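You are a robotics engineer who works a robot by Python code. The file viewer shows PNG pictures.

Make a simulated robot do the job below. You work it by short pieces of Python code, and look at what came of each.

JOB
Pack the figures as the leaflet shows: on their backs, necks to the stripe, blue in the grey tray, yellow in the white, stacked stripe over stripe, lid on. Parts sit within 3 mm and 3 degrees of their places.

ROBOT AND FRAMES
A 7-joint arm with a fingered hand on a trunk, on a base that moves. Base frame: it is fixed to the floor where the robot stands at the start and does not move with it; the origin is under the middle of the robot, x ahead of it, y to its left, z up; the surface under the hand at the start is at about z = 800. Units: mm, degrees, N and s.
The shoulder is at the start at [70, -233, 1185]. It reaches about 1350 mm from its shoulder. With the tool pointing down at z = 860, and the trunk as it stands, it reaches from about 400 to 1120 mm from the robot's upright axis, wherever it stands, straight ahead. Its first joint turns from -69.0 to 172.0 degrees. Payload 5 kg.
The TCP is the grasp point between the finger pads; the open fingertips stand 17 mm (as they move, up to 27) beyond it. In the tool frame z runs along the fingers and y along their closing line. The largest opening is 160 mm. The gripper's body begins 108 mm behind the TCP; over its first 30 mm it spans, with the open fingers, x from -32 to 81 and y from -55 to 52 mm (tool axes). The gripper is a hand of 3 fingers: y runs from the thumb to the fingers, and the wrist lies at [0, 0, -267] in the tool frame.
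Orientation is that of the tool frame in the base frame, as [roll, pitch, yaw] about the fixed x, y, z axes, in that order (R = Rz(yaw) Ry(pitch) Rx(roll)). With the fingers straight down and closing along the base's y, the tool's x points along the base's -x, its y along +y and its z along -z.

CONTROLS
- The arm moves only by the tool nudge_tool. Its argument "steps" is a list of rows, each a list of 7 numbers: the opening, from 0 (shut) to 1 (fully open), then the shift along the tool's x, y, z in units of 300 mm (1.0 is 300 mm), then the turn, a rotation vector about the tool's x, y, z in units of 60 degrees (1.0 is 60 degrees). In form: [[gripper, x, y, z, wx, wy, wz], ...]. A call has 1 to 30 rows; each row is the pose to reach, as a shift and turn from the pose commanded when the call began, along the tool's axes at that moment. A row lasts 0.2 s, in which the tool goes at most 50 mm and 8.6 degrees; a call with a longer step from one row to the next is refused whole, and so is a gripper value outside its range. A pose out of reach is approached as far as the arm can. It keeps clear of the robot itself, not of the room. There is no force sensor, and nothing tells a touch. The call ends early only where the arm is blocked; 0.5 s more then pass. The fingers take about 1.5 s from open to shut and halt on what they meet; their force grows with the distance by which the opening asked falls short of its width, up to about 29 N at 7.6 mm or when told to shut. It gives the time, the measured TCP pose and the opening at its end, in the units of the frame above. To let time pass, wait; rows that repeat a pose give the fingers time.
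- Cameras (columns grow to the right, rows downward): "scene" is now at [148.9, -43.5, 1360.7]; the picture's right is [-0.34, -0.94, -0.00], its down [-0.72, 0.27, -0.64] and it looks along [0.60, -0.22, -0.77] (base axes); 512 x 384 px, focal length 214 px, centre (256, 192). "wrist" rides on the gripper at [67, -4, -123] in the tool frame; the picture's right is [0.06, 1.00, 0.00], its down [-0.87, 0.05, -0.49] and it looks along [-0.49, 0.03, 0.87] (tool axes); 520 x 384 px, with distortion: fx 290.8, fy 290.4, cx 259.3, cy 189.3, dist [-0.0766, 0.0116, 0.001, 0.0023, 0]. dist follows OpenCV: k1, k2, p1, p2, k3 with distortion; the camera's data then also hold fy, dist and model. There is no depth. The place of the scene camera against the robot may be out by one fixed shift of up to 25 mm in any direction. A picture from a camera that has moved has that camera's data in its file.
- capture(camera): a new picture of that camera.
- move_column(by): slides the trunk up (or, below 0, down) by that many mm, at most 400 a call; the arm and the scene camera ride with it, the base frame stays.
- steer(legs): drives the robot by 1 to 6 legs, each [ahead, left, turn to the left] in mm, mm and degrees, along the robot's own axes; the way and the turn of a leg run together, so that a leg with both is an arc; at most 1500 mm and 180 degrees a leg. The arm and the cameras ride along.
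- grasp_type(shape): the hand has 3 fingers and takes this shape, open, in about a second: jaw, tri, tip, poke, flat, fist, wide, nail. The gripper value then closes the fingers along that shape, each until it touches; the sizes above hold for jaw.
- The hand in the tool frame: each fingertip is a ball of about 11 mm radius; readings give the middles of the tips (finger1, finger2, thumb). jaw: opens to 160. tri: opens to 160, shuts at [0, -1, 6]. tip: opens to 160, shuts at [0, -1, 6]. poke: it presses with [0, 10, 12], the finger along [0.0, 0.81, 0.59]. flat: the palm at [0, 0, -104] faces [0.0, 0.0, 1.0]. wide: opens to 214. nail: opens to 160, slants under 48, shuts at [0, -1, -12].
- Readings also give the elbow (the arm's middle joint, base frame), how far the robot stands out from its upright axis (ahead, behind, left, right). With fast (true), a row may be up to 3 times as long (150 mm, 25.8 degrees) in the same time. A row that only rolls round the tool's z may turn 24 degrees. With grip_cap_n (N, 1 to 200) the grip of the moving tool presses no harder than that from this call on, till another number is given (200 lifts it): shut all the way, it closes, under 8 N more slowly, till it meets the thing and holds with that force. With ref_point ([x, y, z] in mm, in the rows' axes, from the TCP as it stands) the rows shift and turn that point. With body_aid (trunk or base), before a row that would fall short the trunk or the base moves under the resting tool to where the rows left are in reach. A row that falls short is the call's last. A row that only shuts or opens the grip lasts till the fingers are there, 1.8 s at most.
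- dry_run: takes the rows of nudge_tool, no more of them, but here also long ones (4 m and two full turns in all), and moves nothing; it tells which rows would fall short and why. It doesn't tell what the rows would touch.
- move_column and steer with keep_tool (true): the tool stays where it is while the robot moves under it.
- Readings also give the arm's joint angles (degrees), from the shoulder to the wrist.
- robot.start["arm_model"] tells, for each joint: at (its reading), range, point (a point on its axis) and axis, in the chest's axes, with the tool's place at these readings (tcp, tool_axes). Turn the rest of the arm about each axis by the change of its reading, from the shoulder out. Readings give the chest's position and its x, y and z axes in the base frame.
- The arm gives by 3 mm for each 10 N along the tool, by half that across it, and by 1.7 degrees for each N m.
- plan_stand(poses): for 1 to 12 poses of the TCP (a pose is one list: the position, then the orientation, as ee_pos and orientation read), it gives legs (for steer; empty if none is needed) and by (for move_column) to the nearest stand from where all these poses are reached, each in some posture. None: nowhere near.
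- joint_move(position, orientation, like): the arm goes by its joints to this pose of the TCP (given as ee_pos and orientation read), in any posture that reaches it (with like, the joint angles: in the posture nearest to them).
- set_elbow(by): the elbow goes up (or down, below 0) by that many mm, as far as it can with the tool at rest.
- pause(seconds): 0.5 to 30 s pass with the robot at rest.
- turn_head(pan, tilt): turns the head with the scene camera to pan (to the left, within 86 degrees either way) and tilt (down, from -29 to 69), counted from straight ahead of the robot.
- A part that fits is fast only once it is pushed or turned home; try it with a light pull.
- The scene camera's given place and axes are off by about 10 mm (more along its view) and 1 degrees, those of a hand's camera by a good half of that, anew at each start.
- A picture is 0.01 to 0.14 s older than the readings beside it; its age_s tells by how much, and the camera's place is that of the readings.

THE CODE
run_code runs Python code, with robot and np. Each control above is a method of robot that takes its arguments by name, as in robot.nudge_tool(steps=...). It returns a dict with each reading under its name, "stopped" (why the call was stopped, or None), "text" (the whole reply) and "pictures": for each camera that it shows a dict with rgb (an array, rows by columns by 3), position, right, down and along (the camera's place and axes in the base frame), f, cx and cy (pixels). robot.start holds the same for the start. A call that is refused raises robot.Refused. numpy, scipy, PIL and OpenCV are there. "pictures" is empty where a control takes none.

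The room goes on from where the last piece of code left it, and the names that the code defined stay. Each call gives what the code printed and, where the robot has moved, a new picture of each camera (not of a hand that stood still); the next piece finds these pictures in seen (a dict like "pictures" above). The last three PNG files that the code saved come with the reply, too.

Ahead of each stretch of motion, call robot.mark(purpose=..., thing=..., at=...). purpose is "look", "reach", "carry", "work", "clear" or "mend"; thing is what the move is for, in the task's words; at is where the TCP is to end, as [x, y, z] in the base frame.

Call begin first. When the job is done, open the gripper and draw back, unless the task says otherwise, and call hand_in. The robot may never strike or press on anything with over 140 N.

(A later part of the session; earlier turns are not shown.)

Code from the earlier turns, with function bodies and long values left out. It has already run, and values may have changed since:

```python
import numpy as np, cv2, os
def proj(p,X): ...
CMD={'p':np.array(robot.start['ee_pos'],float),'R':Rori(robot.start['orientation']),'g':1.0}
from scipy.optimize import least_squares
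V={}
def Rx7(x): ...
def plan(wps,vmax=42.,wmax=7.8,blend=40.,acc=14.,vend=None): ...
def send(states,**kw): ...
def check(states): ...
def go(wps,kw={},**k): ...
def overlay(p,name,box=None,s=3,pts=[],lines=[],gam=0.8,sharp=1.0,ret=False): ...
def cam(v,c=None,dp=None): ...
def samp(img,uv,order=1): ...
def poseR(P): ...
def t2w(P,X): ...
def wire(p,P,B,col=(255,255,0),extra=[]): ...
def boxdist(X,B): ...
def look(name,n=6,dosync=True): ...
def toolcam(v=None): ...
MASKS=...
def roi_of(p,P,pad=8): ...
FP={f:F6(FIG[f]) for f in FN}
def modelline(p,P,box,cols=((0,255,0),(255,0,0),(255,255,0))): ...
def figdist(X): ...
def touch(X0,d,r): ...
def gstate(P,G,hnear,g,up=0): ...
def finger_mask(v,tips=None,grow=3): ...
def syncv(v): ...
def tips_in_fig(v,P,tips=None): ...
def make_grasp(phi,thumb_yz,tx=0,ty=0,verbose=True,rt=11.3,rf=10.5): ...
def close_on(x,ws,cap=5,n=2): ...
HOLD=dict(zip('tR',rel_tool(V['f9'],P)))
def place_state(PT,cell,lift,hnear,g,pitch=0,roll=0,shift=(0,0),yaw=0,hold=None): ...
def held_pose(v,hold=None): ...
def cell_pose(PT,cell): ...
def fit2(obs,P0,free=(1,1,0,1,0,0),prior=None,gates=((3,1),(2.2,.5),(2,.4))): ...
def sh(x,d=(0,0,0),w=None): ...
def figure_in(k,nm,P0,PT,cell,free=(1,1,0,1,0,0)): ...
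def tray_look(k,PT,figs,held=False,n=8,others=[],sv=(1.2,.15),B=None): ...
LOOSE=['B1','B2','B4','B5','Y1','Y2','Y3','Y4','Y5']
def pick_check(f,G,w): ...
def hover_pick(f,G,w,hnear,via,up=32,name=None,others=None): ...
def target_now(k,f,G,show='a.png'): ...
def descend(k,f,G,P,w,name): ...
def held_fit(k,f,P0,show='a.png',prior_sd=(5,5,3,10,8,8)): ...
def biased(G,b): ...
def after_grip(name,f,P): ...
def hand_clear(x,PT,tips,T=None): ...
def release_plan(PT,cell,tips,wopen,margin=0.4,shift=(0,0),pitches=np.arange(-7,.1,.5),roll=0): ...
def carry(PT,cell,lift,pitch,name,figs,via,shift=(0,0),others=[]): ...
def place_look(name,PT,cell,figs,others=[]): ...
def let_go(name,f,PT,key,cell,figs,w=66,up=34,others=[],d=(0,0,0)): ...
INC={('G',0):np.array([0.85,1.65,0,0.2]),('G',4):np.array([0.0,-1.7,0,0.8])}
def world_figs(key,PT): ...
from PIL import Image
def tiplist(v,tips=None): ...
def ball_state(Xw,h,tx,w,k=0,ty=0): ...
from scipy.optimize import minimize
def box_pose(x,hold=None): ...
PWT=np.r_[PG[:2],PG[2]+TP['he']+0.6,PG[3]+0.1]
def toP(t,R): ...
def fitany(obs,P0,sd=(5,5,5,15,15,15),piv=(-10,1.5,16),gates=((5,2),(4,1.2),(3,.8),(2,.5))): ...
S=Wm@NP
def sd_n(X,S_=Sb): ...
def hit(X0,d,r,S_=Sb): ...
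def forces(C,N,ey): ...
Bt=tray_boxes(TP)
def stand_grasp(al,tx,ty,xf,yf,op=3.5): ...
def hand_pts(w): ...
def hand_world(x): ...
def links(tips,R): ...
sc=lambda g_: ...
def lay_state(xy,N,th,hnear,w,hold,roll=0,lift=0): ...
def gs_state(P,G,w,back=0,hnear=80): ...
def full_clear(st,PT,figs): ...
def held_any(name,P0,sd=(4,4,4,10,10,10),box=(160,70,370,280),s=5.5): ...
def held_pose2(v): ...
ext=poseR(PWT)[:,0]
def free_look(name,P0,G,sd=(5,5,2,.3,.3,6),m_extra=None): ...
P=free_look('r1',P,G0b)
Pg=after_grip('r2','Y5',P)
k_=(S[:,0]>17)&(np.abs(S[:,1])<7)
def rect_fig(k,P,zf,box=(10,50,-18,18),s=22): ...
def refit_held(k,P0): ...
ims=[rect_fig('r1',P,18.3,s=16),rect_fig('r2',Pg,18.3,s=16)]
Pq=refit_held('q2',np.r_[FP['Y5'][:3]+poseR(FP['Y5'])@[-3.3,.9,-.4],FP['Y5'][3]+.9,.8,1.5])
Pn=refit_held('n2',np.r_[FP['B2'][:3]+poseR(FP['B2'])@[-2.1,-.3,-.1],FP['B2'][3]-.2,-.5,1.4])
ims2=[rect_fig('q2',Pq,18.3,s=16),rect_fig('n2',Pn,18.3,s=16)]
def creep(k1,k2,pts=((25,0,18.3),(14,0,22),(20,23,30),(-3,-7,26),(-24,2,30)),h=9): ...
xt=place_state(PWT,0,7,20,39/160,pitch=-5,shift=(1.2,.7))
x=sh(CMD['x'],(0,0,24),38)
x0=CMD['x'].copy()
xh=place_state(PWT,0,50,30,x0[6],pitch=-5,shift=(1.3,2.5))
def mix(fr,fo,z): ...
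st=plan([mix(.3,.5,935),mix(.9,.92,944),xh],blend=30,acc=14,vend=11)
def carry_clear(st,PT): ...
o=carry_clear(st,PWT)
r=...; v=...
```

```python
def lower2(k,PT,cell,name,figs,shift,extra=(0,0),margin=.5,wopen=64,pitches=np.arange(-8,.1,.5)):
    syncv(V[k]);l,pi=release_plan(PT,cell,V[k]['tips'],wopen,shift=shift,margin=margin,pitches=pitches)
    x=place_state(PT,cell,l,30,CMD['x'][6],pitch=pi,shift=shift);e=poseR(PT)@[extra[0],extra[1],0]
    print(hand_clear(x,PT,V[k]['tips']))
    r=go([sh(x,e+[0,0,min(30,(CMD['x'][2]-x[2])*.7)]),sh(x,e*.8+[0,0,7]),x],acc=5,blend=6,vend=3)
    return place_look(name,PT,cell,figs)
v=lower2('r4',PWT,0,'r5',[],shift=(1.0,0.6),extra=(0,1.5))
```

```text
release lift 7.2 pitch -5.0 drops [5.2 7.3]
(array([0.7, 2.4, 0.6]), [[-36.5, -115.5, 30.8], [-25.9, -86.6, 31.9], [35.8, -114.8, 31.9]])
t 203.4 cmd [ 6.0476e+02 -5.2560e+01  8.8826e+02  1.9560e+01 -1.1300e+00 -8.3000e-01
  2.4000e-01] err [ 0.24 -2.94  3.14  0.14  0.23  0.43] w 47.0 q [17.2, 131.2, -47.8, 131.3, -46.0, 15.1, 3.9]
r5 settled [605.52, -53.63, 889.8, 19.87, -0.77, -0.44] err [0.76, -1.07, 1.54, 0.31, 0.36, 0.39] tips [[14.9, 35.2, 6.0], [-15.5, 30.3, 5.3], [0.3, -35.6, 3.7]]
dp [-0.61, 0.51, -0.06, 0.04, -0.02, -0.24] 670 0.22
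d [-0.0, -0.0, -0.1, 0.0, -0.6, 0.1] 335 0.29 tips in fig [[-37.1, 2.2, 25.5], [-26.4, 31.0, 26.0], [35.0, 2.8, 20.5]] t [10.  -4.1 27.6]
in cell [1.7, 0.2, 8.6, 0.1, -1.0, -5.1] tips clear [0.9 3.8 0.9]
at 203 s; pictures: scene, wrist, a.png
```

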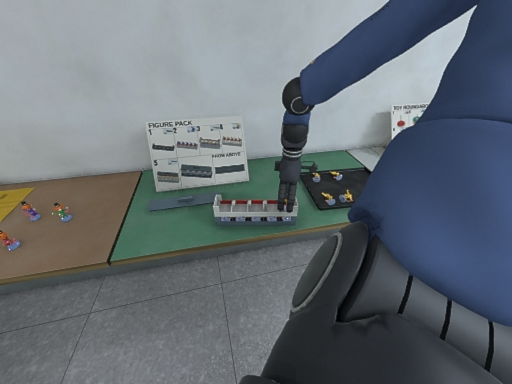

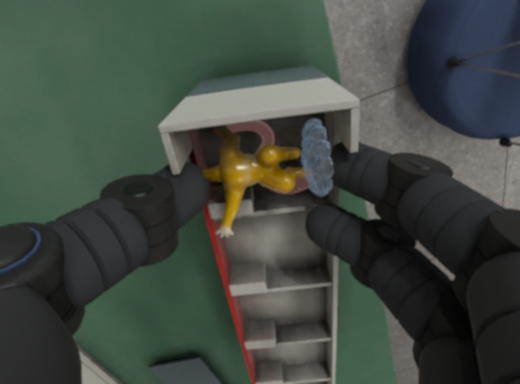

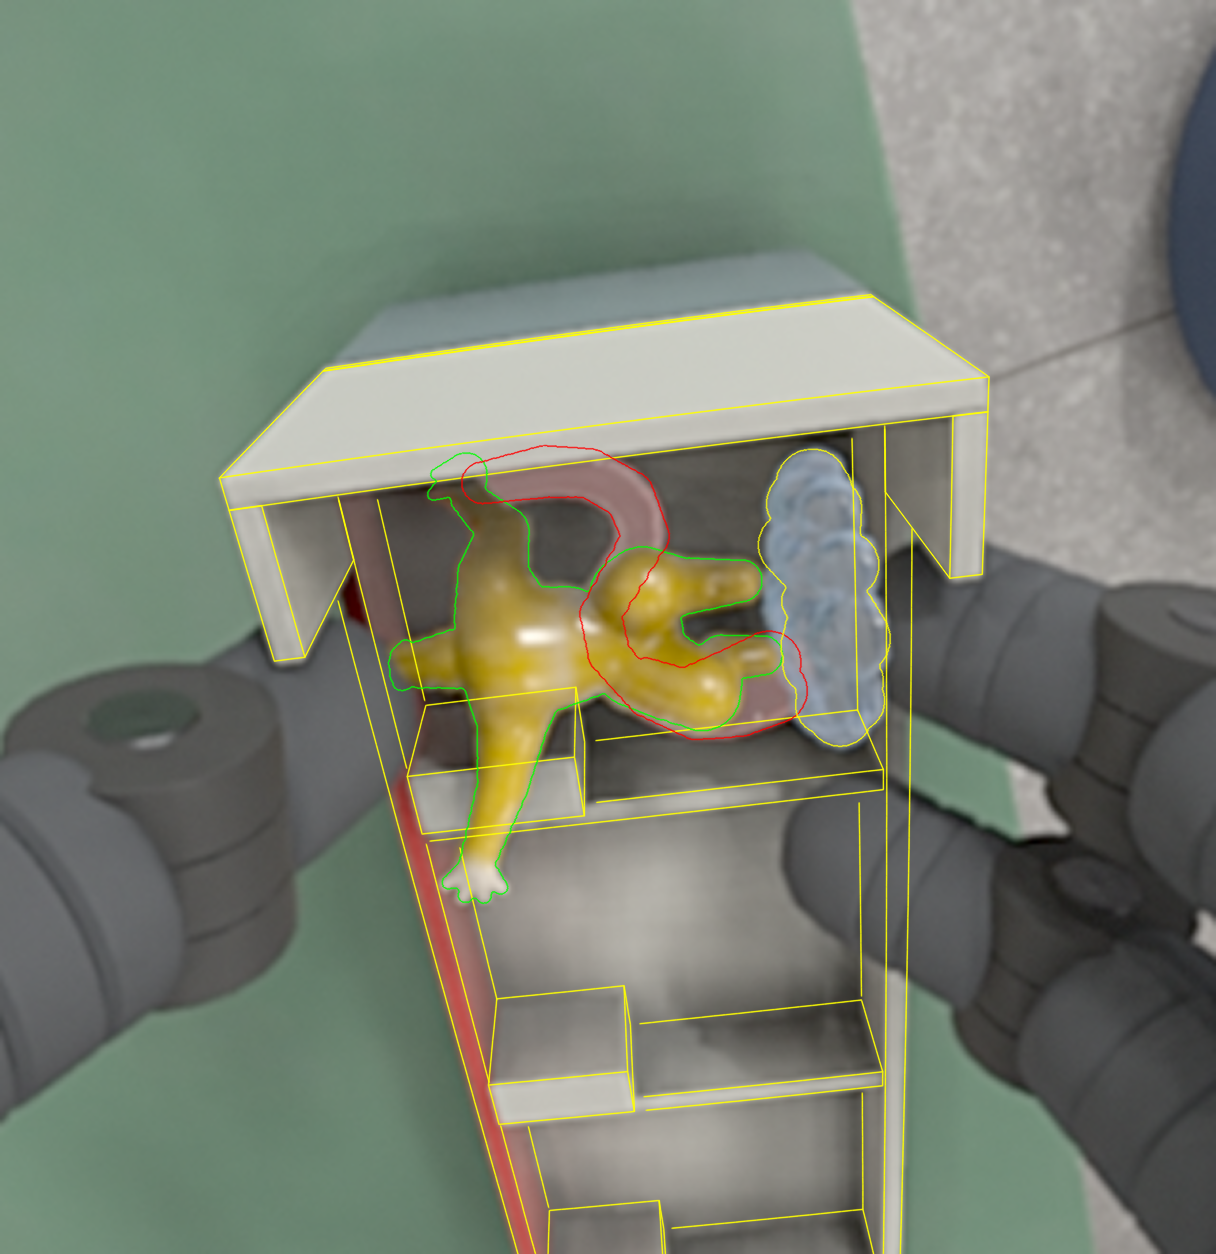

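```python
syncv(V['r5']);r=send([sh(CMD['x'],-ext*.4+[0,0,-1.2])])
P=let_go('r6','Y5',PWT,'W',0,[],w=66,up=38,d=poseR(PWT)[:,1]*6)
```

```text
t 204.0 cmd [ 6.0471e+02 -5.2780e+01  8.8854e+02  1.9640e+01 -8.0000e-01 -4.7000e-01
  2.4000e-01] err [-0.71 -1.42  1.26  0.07 -0.1   0.07] w 47.0 q [17.1, 131.1, -47.7, 131.4, -46.0, 15.1, 4.0]
t 206.4 cmd [ 6.0987e+02 -4.9720e+01  9.2654e+02  1.9640e+01 -8.0000e-01 -4.7000e-01
  4.1000e-01] err [ 0.13 -0.58  1.46  0.07  0.    0.07] w 65.6 q [17.7, 134.2, -45.0, 131.5, -47.0, 19.1, 4.7]
r6 settled [609.95, -49.9, 926.42, 19.85, -0.9, -0.44] err [0.08, -0.18, -0.12, 0.21, -0.09, 0.03] tips [[15.1, 43.4, 6.9], [-14.8, 43.6, 5.8], [0.3, -44.8, 5.2]]
dp [0.33, 1.03, 0.15, 0.02, 0.0, -0.19] 939 0.2
Y5 cell 0 [1.7, -0.1, 0.0, -2.1, 0.0, 0.0] 315 0.23 free [1.5, 0.3, -1.1, -1.9, 0.3, 1.0] 0.22
at 206 s; pictures: scene, wrist, a.png
```

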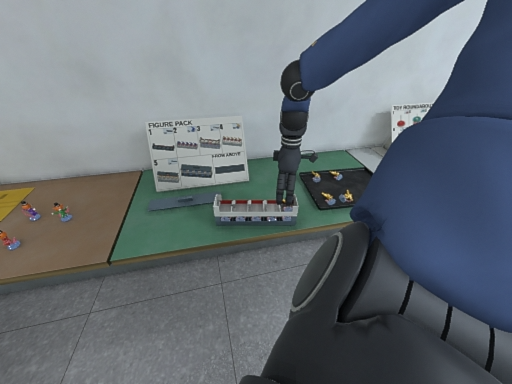

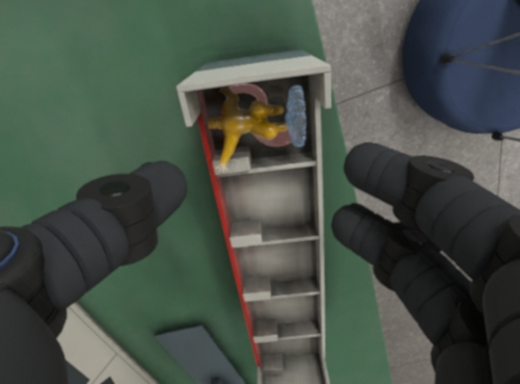

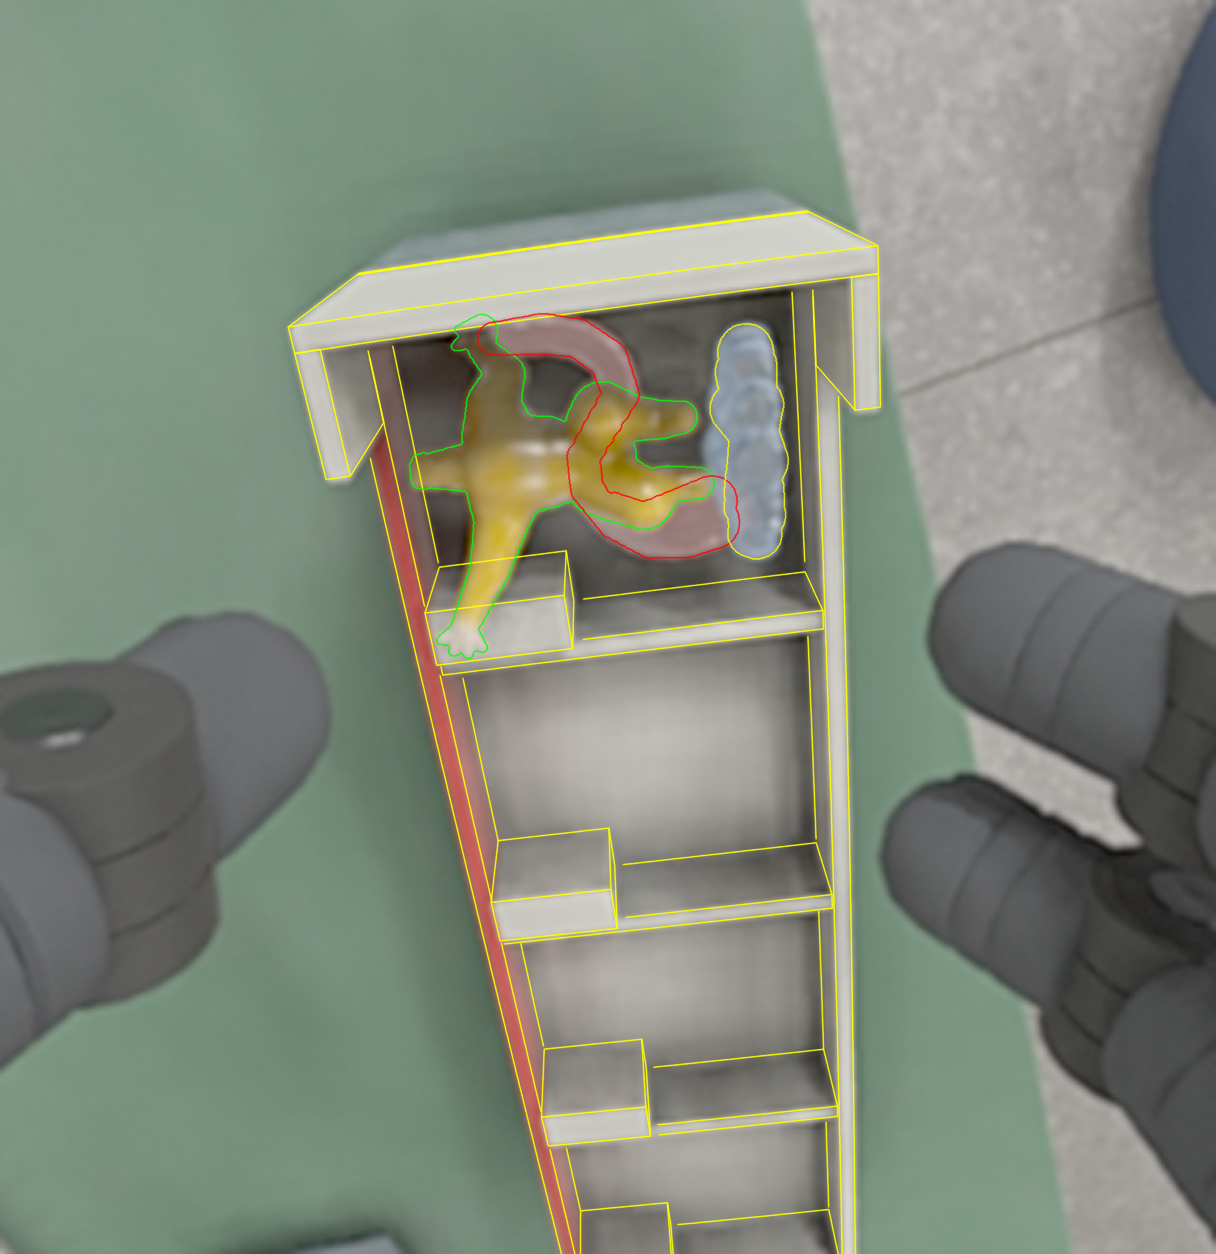

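```python
INC[('W',0)]=np.array([1.6,0.1,0,-2.0]);figs=world_figs('W',PWT);Pc=figs[0]
for y_ in (19,21,22,23,24,25):
    X,n=touch(np.array([55.,y_,31.]),np.array([-1.,0,0]),11.3);print(np.round(X,1),np.round(n,2))
C,n=touch(np.array([55.,22.,31.]),np.array([-1.,0,0]),11.3)
syncv(V['r6']);hh=PWT[3]+85
xc=ball_state(t2w(Pc,C),hh,0,66,k=2);xs=sh(xc,ext*3.2)
st=plan([sh(xs,(0,0,24)),xs],acc=7,blend=14,vend=3.5)
o=full_clear(st+[xc,sh(xc,-ext*3)],PWT,figs);print(o)
if min(a[0] for a in o)>.5 and min(a[1] for a in o[:-2])>1.5:
    robot.mark(purpose='mend',thing='yellow figure',at=[float(q) for q in xc[:3]])
    r=send(st)
    v=tray_look('r7',PWT,figs);P,P6=figure_in('r7','Y5',Pc,PWT,0);p=cam(v)
    print(np.round(tips_in_fig(v,P),1).tolist(),'gap',np.round(figdist(tips_in_fig(v,P))[0][2]-11.3,1))
    overlay(v,'a.png',(130,40,350,260),5.2,pts=tiplist(v),lines=wire(p,PWT,Bt)+modelline(p,P,roi_of(p,P)),gam=0.6)
```

```text
[34.6 19.  31. ] [ 0.96 -0.27  0.1 ]
[35. 21. 31.] [ 0.99 -0.1   0.1 ]
[35. 22. 31.] [ 0.99 -0.02  0.1 ]
[35. 23. 31.] [0.99 0.06 0.1 ]
[34.9 24.  31. ] [0.98 0.15 0.1 ]
[34.7 25.  31. ] [0.97 0.23 0.1 ]
[(19.6, 29.7), (18.8, 25.4), (16.1, 18.2), (14.5, 9.8), (9.7, 5.2), (5.4, 3.6), (3.7, 3.3), (2.2, 0.1), (1.4, -2.9)]
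t 208.1 cmd [ 6.1530e+02 -4.2820e+01  8.8913e+02  2.5660e+01  0.0000e+00  0.0000e+00
  4.1000e-01] err [ 0.9  -2.18  1.17 -0.16  0.3  -0.1 ] w 65.6 q [15.4, 130.9, -45.0, 132.3, -46.4, 13.6, 0.5]
r7 settled [614.91, -44.91, 889.55, 25.66, 0.21, -0.12] err [-0.39, -2.09, 0.41, 0.0, 0.21, -0.12] tips [[15.1, 43.4, 6.9], [-14.8, 43.6, 5.8], [0.3, -44.8, 5.2]]
dp [0.85, 1.22, -0.37, 0.05, -0.03, -0.25] 948 0.26
Y5 cell 0 [1.8, -0.2, 0.0, -2.1, 0.0, 0.0] 421 0.29 free [1.6, -0.0, -0.6, -2.0, 0.0, 0.7] 0.27
[[-49.4, 12.1, 28.9], [-47.9, 42.0, 30.1], [39.5, 22.0, 30.9]] gap 4.4
at 208 s; pictures: scene, wrist, a.png
```

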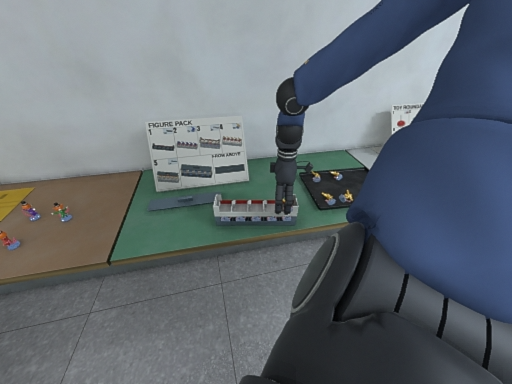

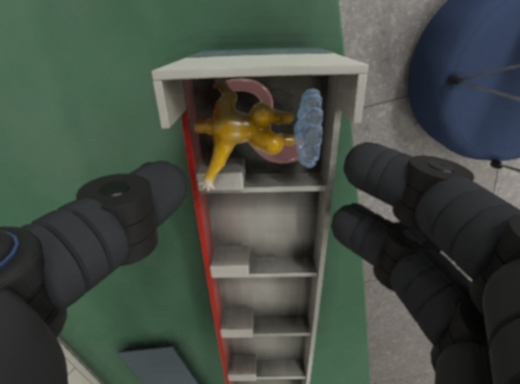

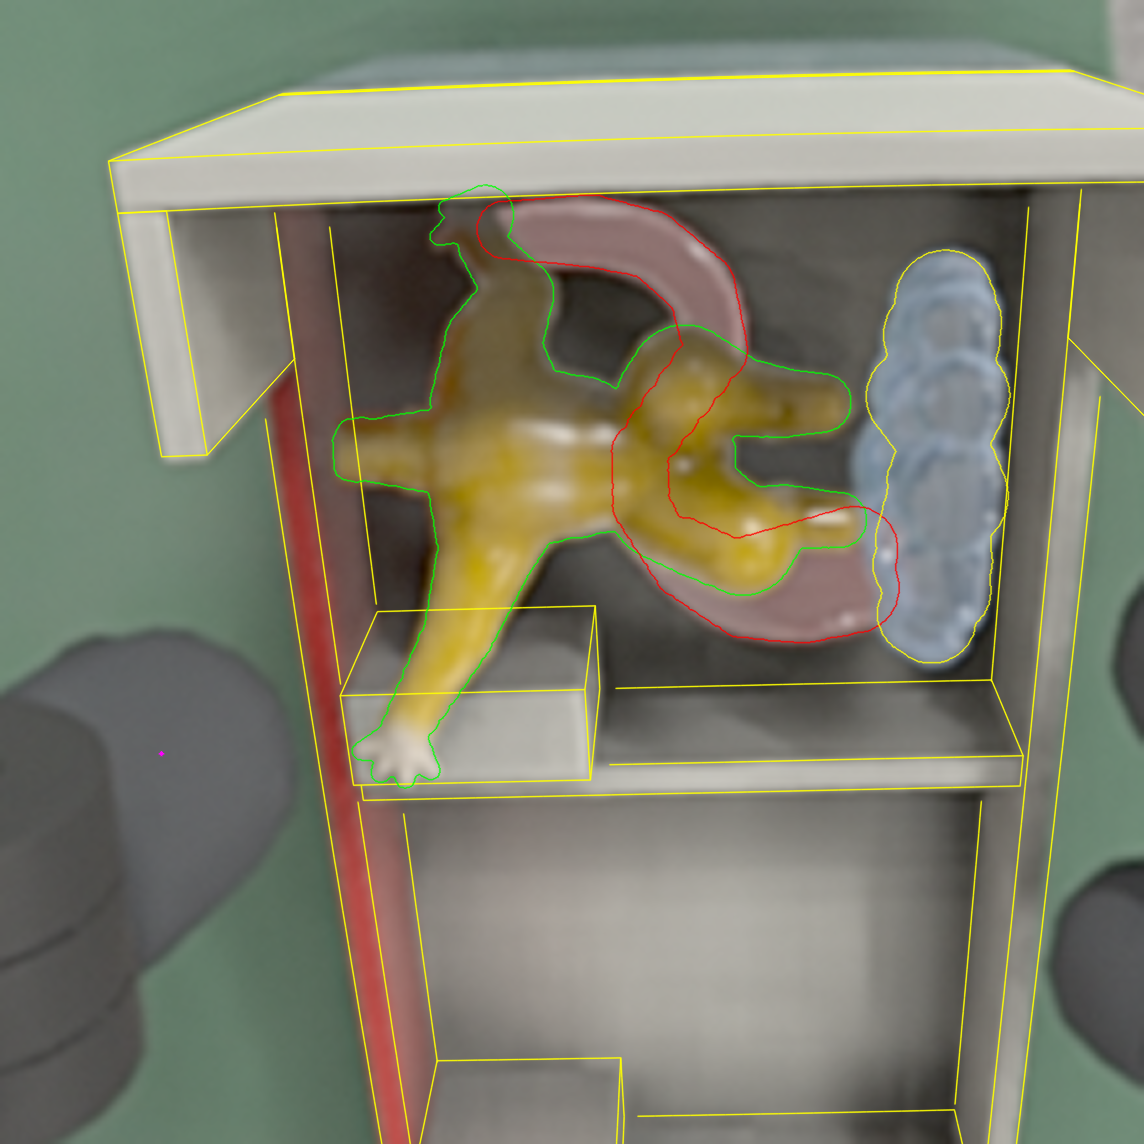

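```python
syncv(V['r7']);x0=CMD['x'].copy()
r=send([sh(x0,-ext*d) for d in (1.8,3.8,5.2,6.2,6.8)])
v=tray_look('r8',PWT,figs);P,P6=figure_in('r8','Y5',cell_pose(PWT,0),PWT,0);p=cam(v)
print(np.round(tips_in_fig(v,P),1).tolist(),'gap',np.round(figdist(tips_in_fig(v,P))[0][2]-11.3,1))
overlay(v,'a.png',(130,40,350,260),5.2,pts=tiplist(v),lines=wire(p,PWT,Bt)+modelline(p,P,roi_of(p,P)),gam=0.6)
```

```text
t 209.2 cmd [ 6.1229e+02 -3.7840e+01  8.8917e+02  2.5400e+01  1.8000e-01 -1.7000e-01
  4.1000e-01] err [-0.69 -3.66  1.43  0.1   0.12  0.07] w 65.6 q [15.7, 131.1, -45.3, 133.1, -46.3, 13.2, 0.9]
r8 settled [612.42, -39.79, 890.52, 25.56, 0.29, -0.11] err [0.13, -1.95, 1.35, 0.16, 0.11, 0.07] tips [[15.1, 43.4, 6.9], [-14.8, 43.6, 5.8], [0.3, -44.8, 5.2]]
dp [-0.55, 1.62, -1.71, -0.0, -0.01, -0.19] 916 0.27
Y5 cell 0 [1.5, 0.2, 0.0, -1.4, 0.0, 0.0] 412 0.24 free [1.5, 0.2, -0.7, -1.5, -0.5, 0.2] 0.24
[[-55.7, 11.7, 28.4], [-53.9, 41.5, 29.6], [33.3, 20.4, 30.6]] gap -1.6
at 209 s; pictures: scene, wrist, a.png
```

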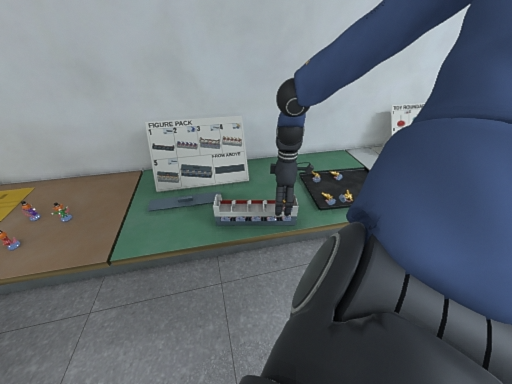

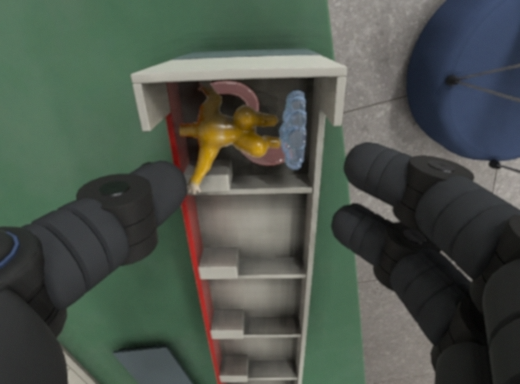

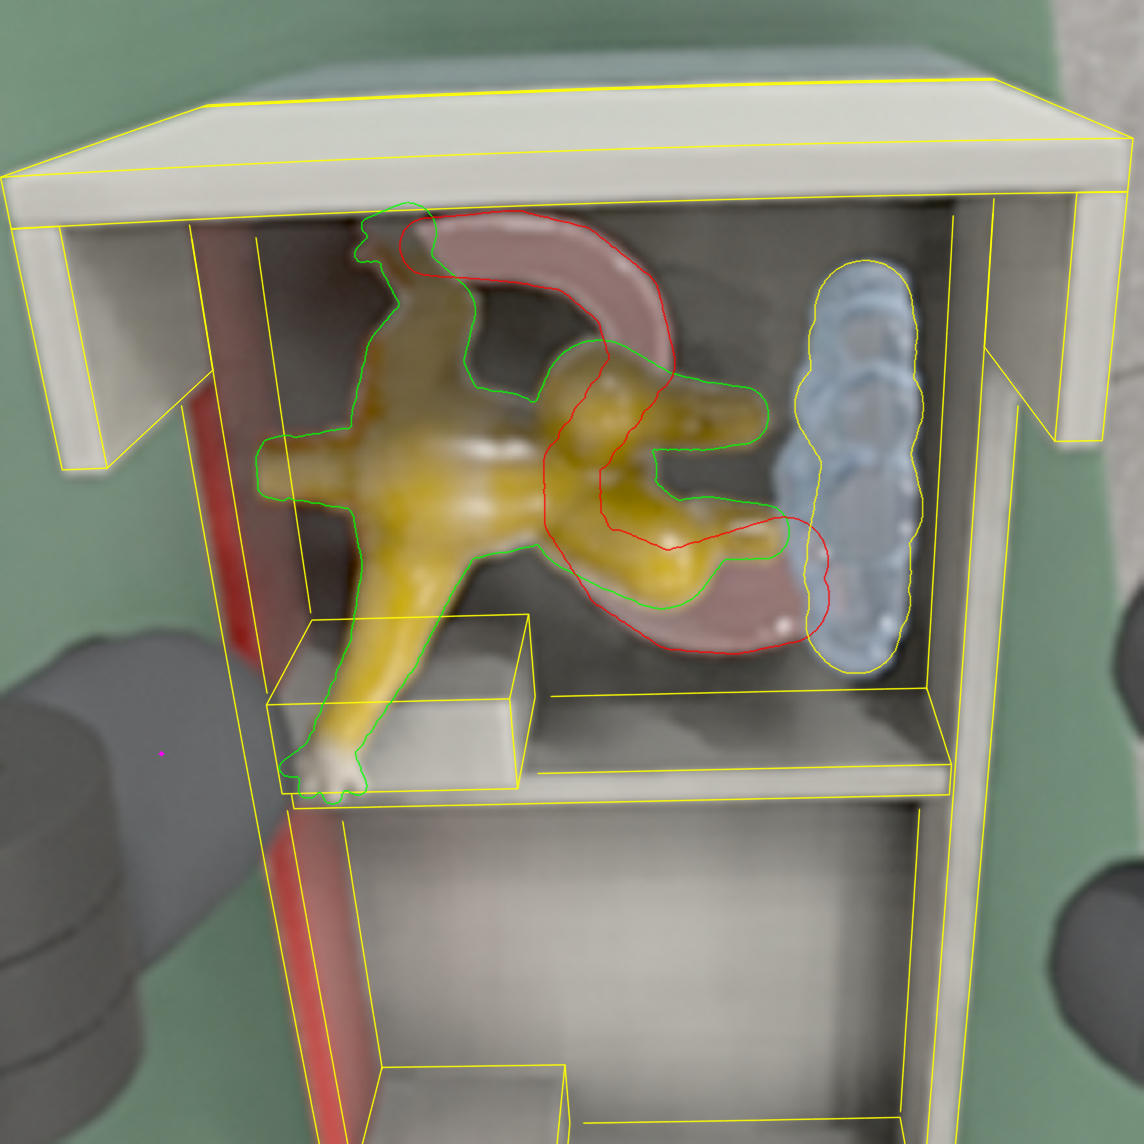

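```python
syncv(V['r8']);x0=CMD['x'].copy()
r=send([sh(x0,-ext*d) for d in (.8,1.6)])
v=tray_look('r9',PWT,figs);P,P6=figure_in('r9','Y5',cell_pose(PWT,0),PWT,0);p=cam(v)
print(np.round(tips_in_fig(v,P),1).tolist(),'gap',np.round(figdist(tips_in_fig(v,P))[0][2]-11.3,1))
```

```text
t 209.8 cmd [ 6.1105e+02 -3.6800e+01  8.8881e+02  2.5370e+01  2.9000e-01 -1.1000e-01
  4.1000e-01] err [ 0.65 -1.2   0.19  0.13  0.01  0.01] w 65.6 q [15.7, 131.1, -45.3, 133.4, -46.3, 13.0, 1.1]
r9 settled [610.98, -37.12, 889.39, 25.62, 0.37, -0.17] err [-0.07, -0.33, 0.58, 0.25, 0.08, -0.06] tips [[15.1, 43.4, 6.9], [-14.8, 43.6, 5.8], [0.3, -44.8, 5.2]]
dp [-0.27, 0.6, -1.01, 0.01, 0.01, -0.24] 919 0.22
Y5 cell 0 [0.9, 0.8, 0.0, 2.1, 0.0, 0.0] 408 0.24 free [1.1, 0.9, -0.8, 1.8, -0.5, -0.3] 0.25
[[-56.5, 14.2, 27.9], [-52.9, 43.9, 29.1], [32.9, 17.5, 30.2]] gap -1.2
at 210 s; pictures: scene, wrist
```

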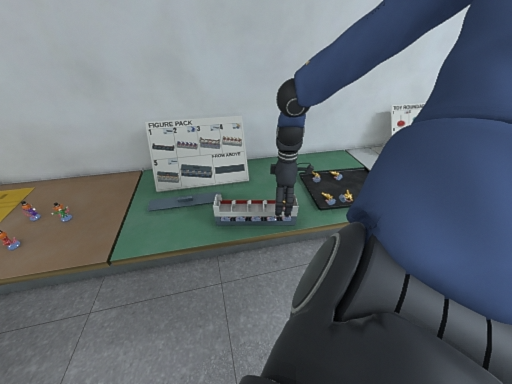

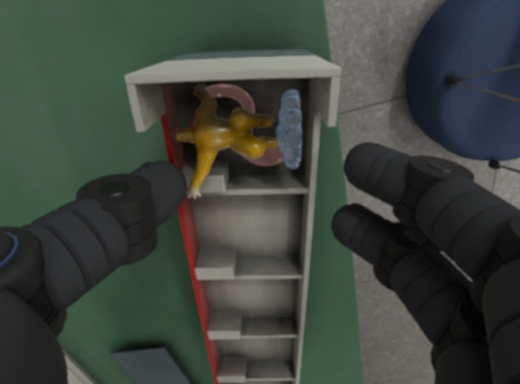

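```python
_ps=place_state
def place_state(PT,cell,lift,hnear,g,pitch=0,roll=0,shift=(0,0),yaw=0,hold=None):
    return _ps(PT,cell,lift,hnear,g,pitch,roll,(shift[0],shift[1]-.3),yaw+1.0,hold)
syncv(V['r9']);x0=CMD['x'].copy()
st=[sh(x0,ext*d+[0,0,z]) for d,z in ((1.5,.5),(3.5,4),(5,13),(6,26),(7,38),(8,46))]
robot.mark(purpose='clear',thing='yellow figure',at=[float(q) for q in st[-1][:3]])
r=send(st)
INC[('W',0)]=np.array([1.0,0.85,0,2.0]);figs=world_figs('W',PWT)
v=tray_look('r10',PWT,figs);P,P6=figure_in('r10','Y5',figs[0],PWT,0)
GM2=make_grasp(87,(0.3,18.0),tx=-6.3);GM2b=biased(GM2,2.2)
print(pick_check('Y4',GM2b,64),pick_check('Y4',GM2b,52))
```

```text
t 211.4 cmd [ 6.1479e+02 -4.3410e+01  9.3438e+02  2.5380e+01  3.6000e-01 -1.7000e-01
  4.1000e-01] err [ 0.31 -0.59  1.12  0.12 -0.06  0.07] w 65.6 q [16.8, 135.1, -43.1, 132.4, -47.1, 18.7, 0.6]
r10 settled [615.35, -44.03, 934.87, 25.55, 0.44, -0.15] err [0.56, -0.63, 0.49, 0.17, 0.08, 0.01] tips [[15.1, 43.4, 6.9], [-14.8, 43.6, 5.8], [0.3, -44.8, 5.2]]
dp [-0.03, 1.6, -0.35, 0.09, 0.04, -0.16] 923 0.18
Y5 cell 0 [1.0, 0.8, 0.0, 2.0, 0.0, 0.0] 307 0.2 free [0.9, 0.8, -0.9, 2.1, -0.6, 0.6] 0.18
phi 87 w 53.3 gaps [0.  0.1] balls [[-38.4, -10.8, 25.0], [-36.8, 19.2, 25.0], [37.1, 0.3, 18.0]] nt [ 0.99 -0.1   0.06] nf [[-0.96, -0.23, 0.18], [-0.88, 0.45, 0.13]]
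('h -37', 'rim', [5.2, 32.4, 37.1], 'nb', [11.9, 6.4, 88.2]) ('h -37', 'rim', [6.0, 33.7, 35.7], 'nb', [16.1, 11.0, 82.7])
at 211 s; pictures: scene, wrist
```

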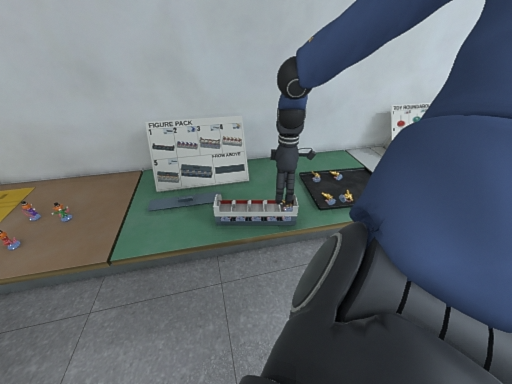

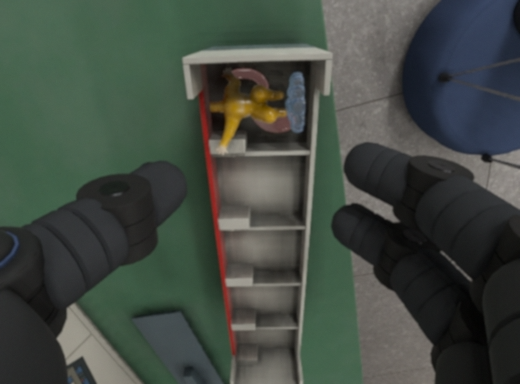

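```python
syncv(V['r10'])
v=hover_pick('Y4',GM2b,64,-30,[(0.2,938),(0.6,920),(0.92,893)],name='s0')
P=target_now('s0','Y4',GM2b)
```

```text
t 214.8 cmd [ 4.2593e+02 -2.9779e+02  8.6125e+02 -3.6640e+01 -6.3000e+00  0.0000e+00
  4.0000e-01] err [ 1.67 -3.11  1.15  0.33 -0.1   0.2 ] w 64.4 q [33.6, 131.7, -80.4, 104.4, -42.6, 29.8, 23.5]
s0 settled [426.27, -300.61, 861.78, -36.3, -6.55, 0.19] err [0.34, -2.81, 0.52, 0.34, -0.25, 0.19] tips [[15.1, 43.4, 6.9], [-15.1, 42.6, 5.9], [0.3, -44.7, 4.8]]
figs ['Y2', 'Y4'] dp [-1.0, -1.07, -1.15, 0.0, 0.01, 0.12]
Y4 moved [0.0, 0.0, 0.3] 328 0.19 free [0.5, 0.1, -0.4, 0.5, 0.7, 1.1] tcp off [3.6, 1.6, 31.4] turn [-0.2, 0.3, 0.2]
at 215 s; pictures: scene, wrist, a.png
```

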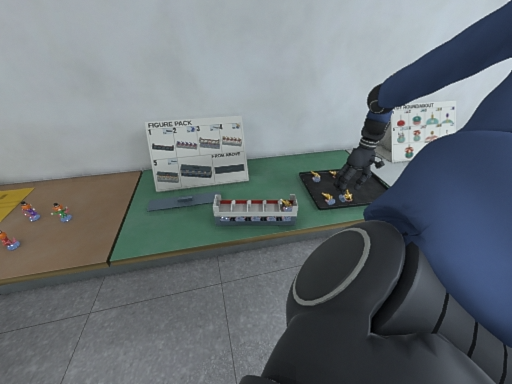

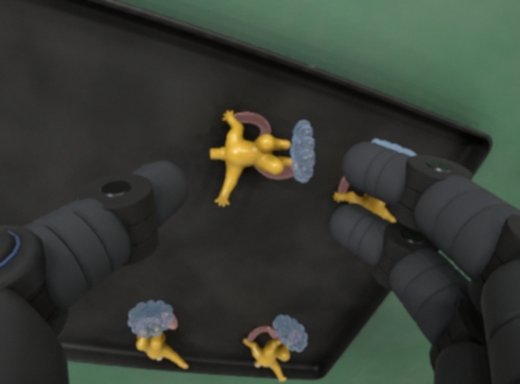

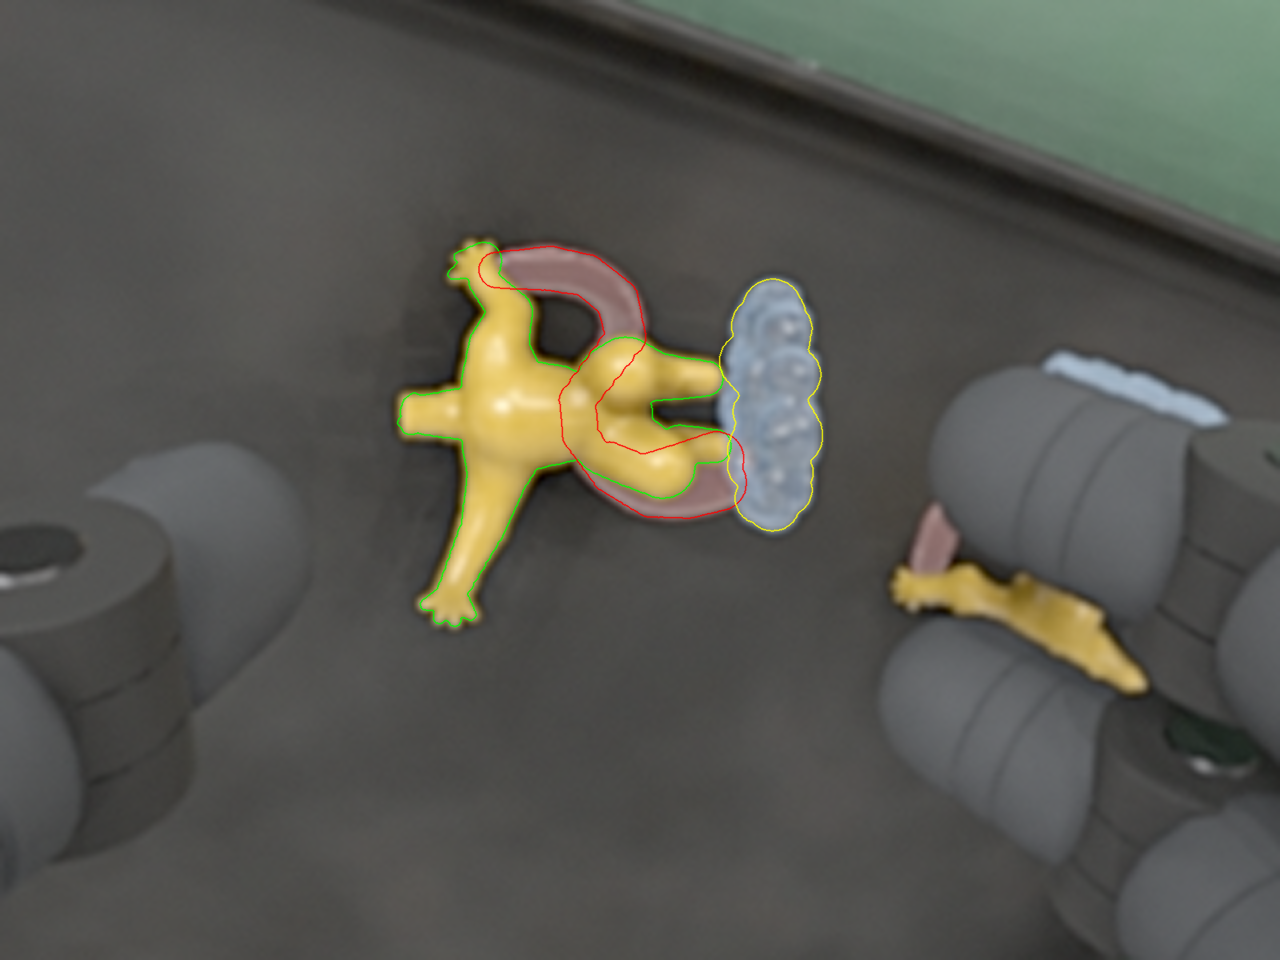

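```python
x=gstate(P,GM2b,CMD['x'][3],64/160);X,r_=hand_world(x);cl=(sd_n((X-FP['Y3'][:3])@poseR(FP['Y3']))[0]-r_).min();print('to neighbour',round(cl,1))
if cl>3:
    P=descend('s0','Y4',GM2b,P,64,'s1');print(np.round(tips_in_fig(V['s1'],P),1))
```

```text
to neighbour 8.0
t 216.2 cmd [ 4.2595e+02 -2.9778e+02  8.2925e+02 -3.6380e+01 -6.3000e+00  0.0000e+00
  4.0000e-01] err [1.65 0.08 2.05 0.07 0.4  0.1 ] w 64.4 q [34.4, 129.9, -82.4, 105.0, -41.1, 26.7, 24.2]
s1 settled [427.51, -296.55, 830.54, -36.19, -5.93, -0.03] err [1.56, 1.23, 1.29, 0.18, 0.37, -0.03] tips [[15.1, 43.4, 6.9], [-15.1, 42.6, 5.9], [0.3, -44.7, 4.8]]
figs ['Y4'] dp [-1.53, -1.16, -0.32, 0.01, 0.02, -0.05]
Y4 moved [-0.0, 0.0, 0.1] 371 0.23 free [0.4, 0.2, -0.1, 0.7, 0.6, 1.4] tcp off [-0.1, 0.0, 1.0] turn [-0.0, -0.4, 0.3]
[[-46.7 -10.7  25.8]
 [-44.4  19.5  26.8]
 [ 41.7  -0.   18.8]]
at 216 s; pictures: scene, wrist, a.png
```

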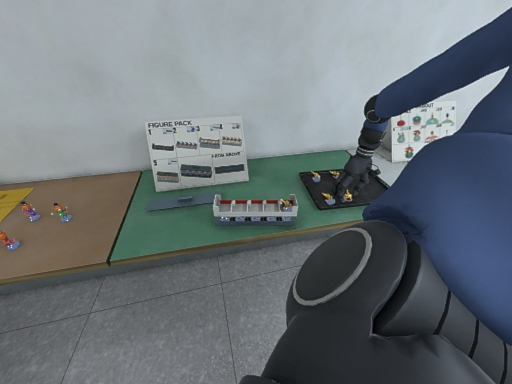

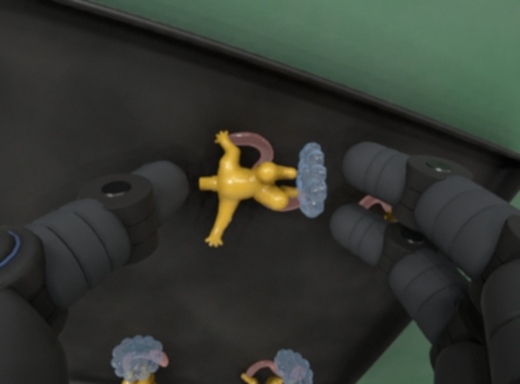

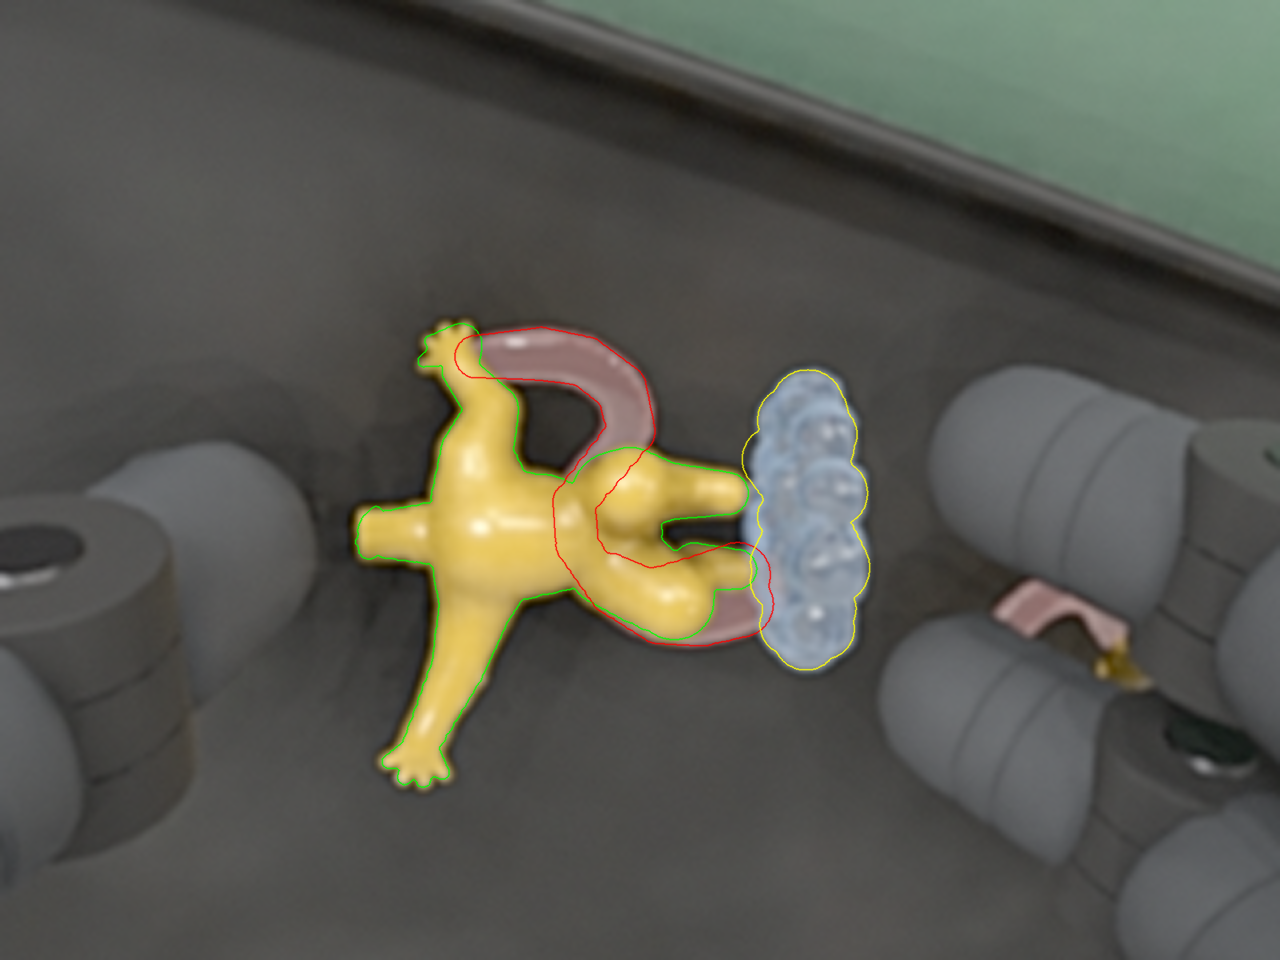

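```python
syncv(V['s1']);x=gstate(P,GM2b,CMD['x'][3],64/160);x[2]-=.3
close_on(x,[60.7,57.5,54.3,51.1,47.9,44.7,41.5,41.5],cap=4)
Pg=after_grip('s2','Y4',P)
```

```text
t 218.2 cmd [ 4.2593e+02 -2.9779e+02  8.2895e+02 -3.6530e+01 -6.3000e+00  0.0000e+00
  2.6000e-01] err [ 0.87  1.49  1.45 -0.25 -0.1  -0.3 ] w 50.1 q [34.8, 129.9, -82.8, 104.9, -40.8, 27.0, 24.6]
[[15.1, 36.4, 5.6], [-14.2, 35.6, 5.3], [0.2, -36.0, 5.2]]
s2 settled [427.94, -296.08, 828.71, -36.75, -6.41, -0.13] err [2.01, 1.71, -0.25, -0.22, -0.11, -0.13] tips [[15.1, 36.4, 5.6], [-14.2, 35.6, 5.3], [0.2, -36.0, 5.2]]
d [-2.3, 0.1, -0.4, 0.3, 0.4, 2.5] 335 0.2 tips in fig [[-38.4, -10.4, 24.3], [-35.8, 18.8, 24.4], [34.6, 0.1, 19.7]] t [ 2.4 -2.9 27.2]
at 218 s; pictures: scene, wrist, a.png
```

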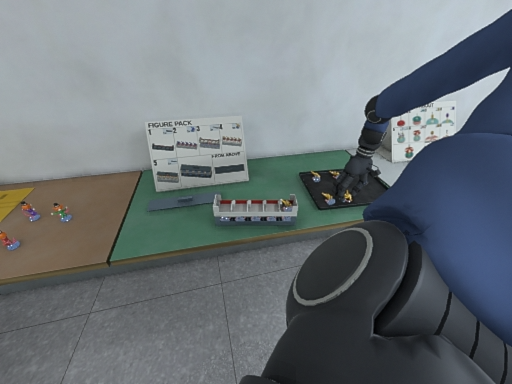

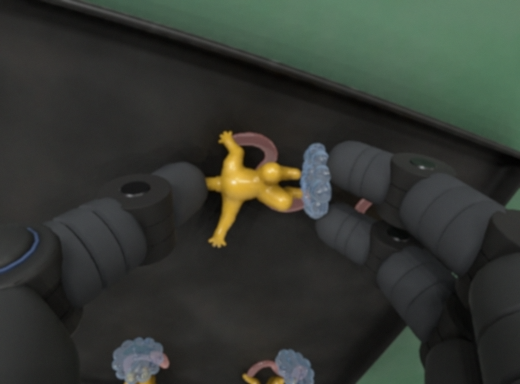

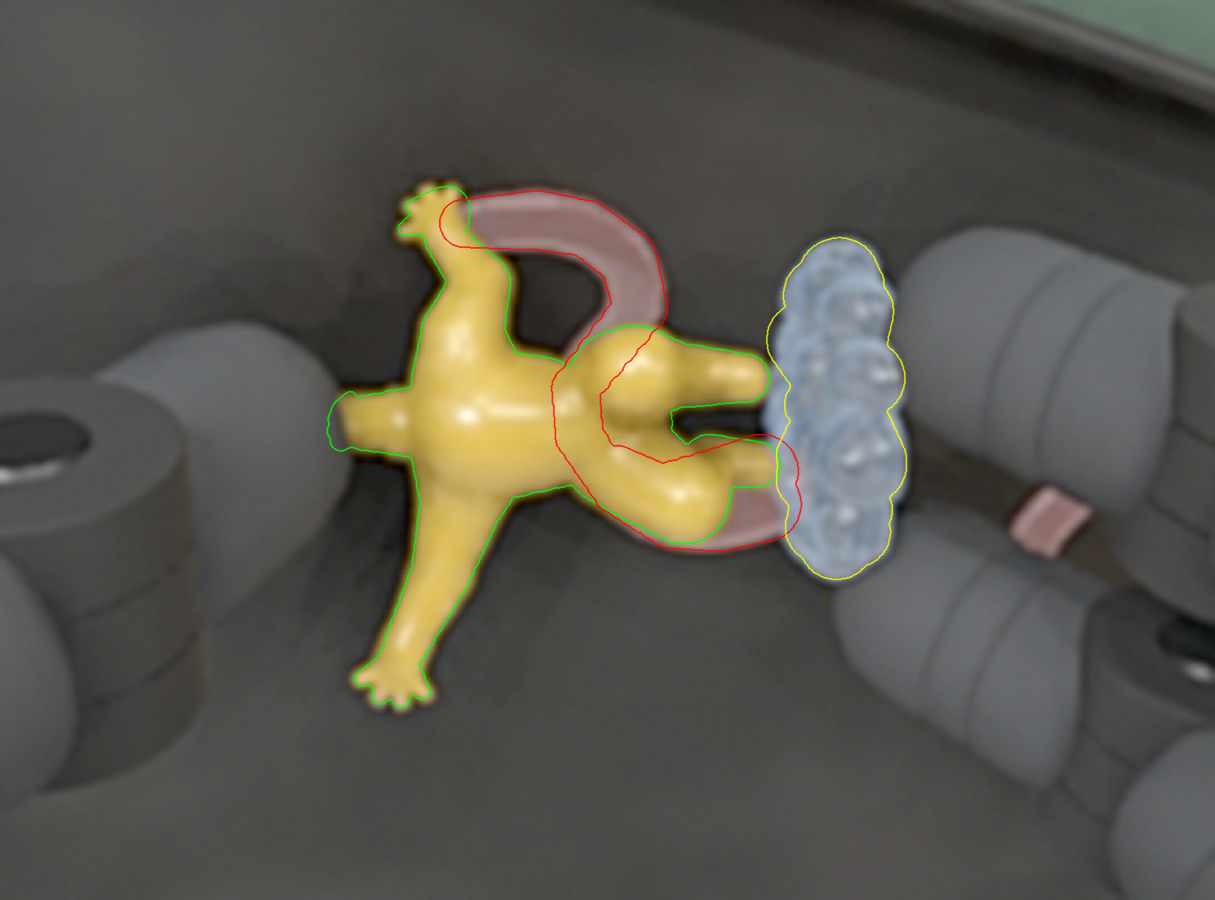

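```python
import inspect
LOOSE.remove('Y4'); CMD['x'][6]=39/160
figs=world_figs('W',PWT)
x=place_state(PWT,1,50,30,CMD['x'][6],pitch=-4,shift=(0.9,0));x0=CMD['x'].copy();wps=[]
via=[(0.03,925),(0.5,955),(0.95,950)]
for fr,z in via:
    a=x0+(x-x0)*fr;a[2]=z;wps.append(a)
st=plan(wps+[x],blend=60,acc=10)
print(np.round(x,1),len(st),check(st));print(carry_clear(st,PWT))
print(np.round(np.array(st)[:,:4]).tolist())
```

```text
[ 6.465e+02 -2.640e+01  9.306e+02  2.820e+01  1.000e-01 -1.000e-01
  2.000e-01] 15 (True, 'every row is in reach')
[(228, 183), (225, 181), (222, 181), (211, 178), (180, 158), (144, 127), (109, 98), (76, 69), (48, 47), (30, 40), (27, 39), (31, 42), (42, 48), (37, 47), (32, 42)]
[[426.0, -297.0, 835.0, -36.0], [427.0, -296.0, 851.0, -36.0], [429.0, -294.0, 875.0, -36.0], [436.0, -285.0, 907.0, -34.0], [455.0, -262.0, 929.0, -28.0], [479.0, -233.0, 938.0, -21.0], [503.0, -203.0, 945.0, -14.0], [527.0, -174.0, 951.0, -7.0], [551.0, -144.0, 953.0, 0.0], [575.0, -114.0, 953.0, 7.0], [600.0, -84.0, 952.0, 14.0], [621.0, -58.0, 949.0, 21.0], [636.0, -39.0, 945.0, 25.0], [644.0, -30.0, 935.0, 27.0], [646.0, -26.0, 931.0, 28.0]]
at 218 s; pictures: scene, wrist
```

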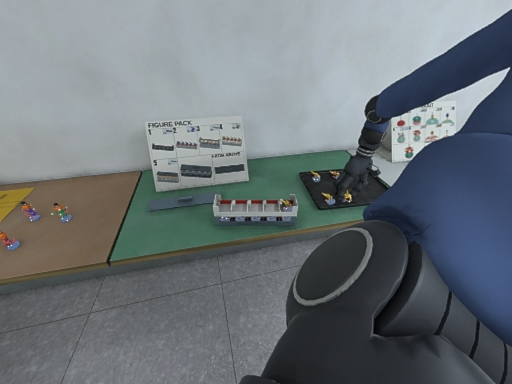

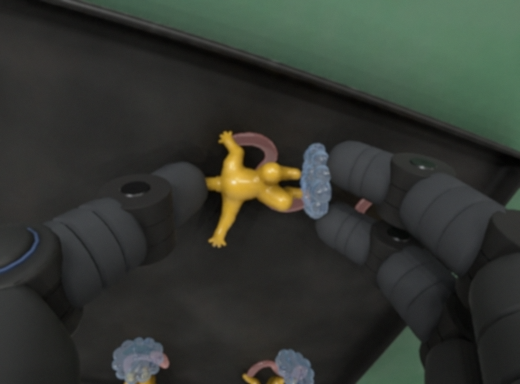

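```python
robot.mark(purpose='carry',thing='yellow figure',at=[float(q) for q in place_state(PWT,1,5,30,.25)[:3]])
v=carry(PWT,1,50,-4,'s3',figs,via,shift=(0.9,0))
```

```text
t 222.2 cmd [ 6.4646e+02 -2.6400e+01  9.3055e+02  2.8160e+01  7.0000e-02 -8.0000e-02
  2.4000e-01] err [ 2.54 -1.6   2.15 -0.56 -0.27 -0.32] w 50.1 q [15.4, 130.9, -37.0, 131.4, -51.2, 18.6, 1.5]
s3 settled [649.78, -26.54, 931.43, 27.71, -0.16, -0.5] err [3.32, -0.14, 0.87, -0.46, -0.23, -0.43] tips [[15.1, 36.4, 5.6], [-14.2, 35.6, 5.3], [0.2, -36.0, 5.2]]
dp [-0.78, 0.0, 0.17, -0.07, -0.03, -0.26] 701 0.17
d [0.1, 0.2, -0.3, -0.7, 0.4, -0.8] 313 0.2 tips in fig [[-38.1, -10.9, 25.1], [-35.8, 18.4, 25.1], [34.7, 0.5, 19.5]] t [ 2.2 -3.  27.5]
in cell [2.4, 2.2, 50.8, -0.4, 0.8, -4.6] tips clear [43.6 44.1 43.1]
at 222 s; pictures: scene, wrist, a.png
```

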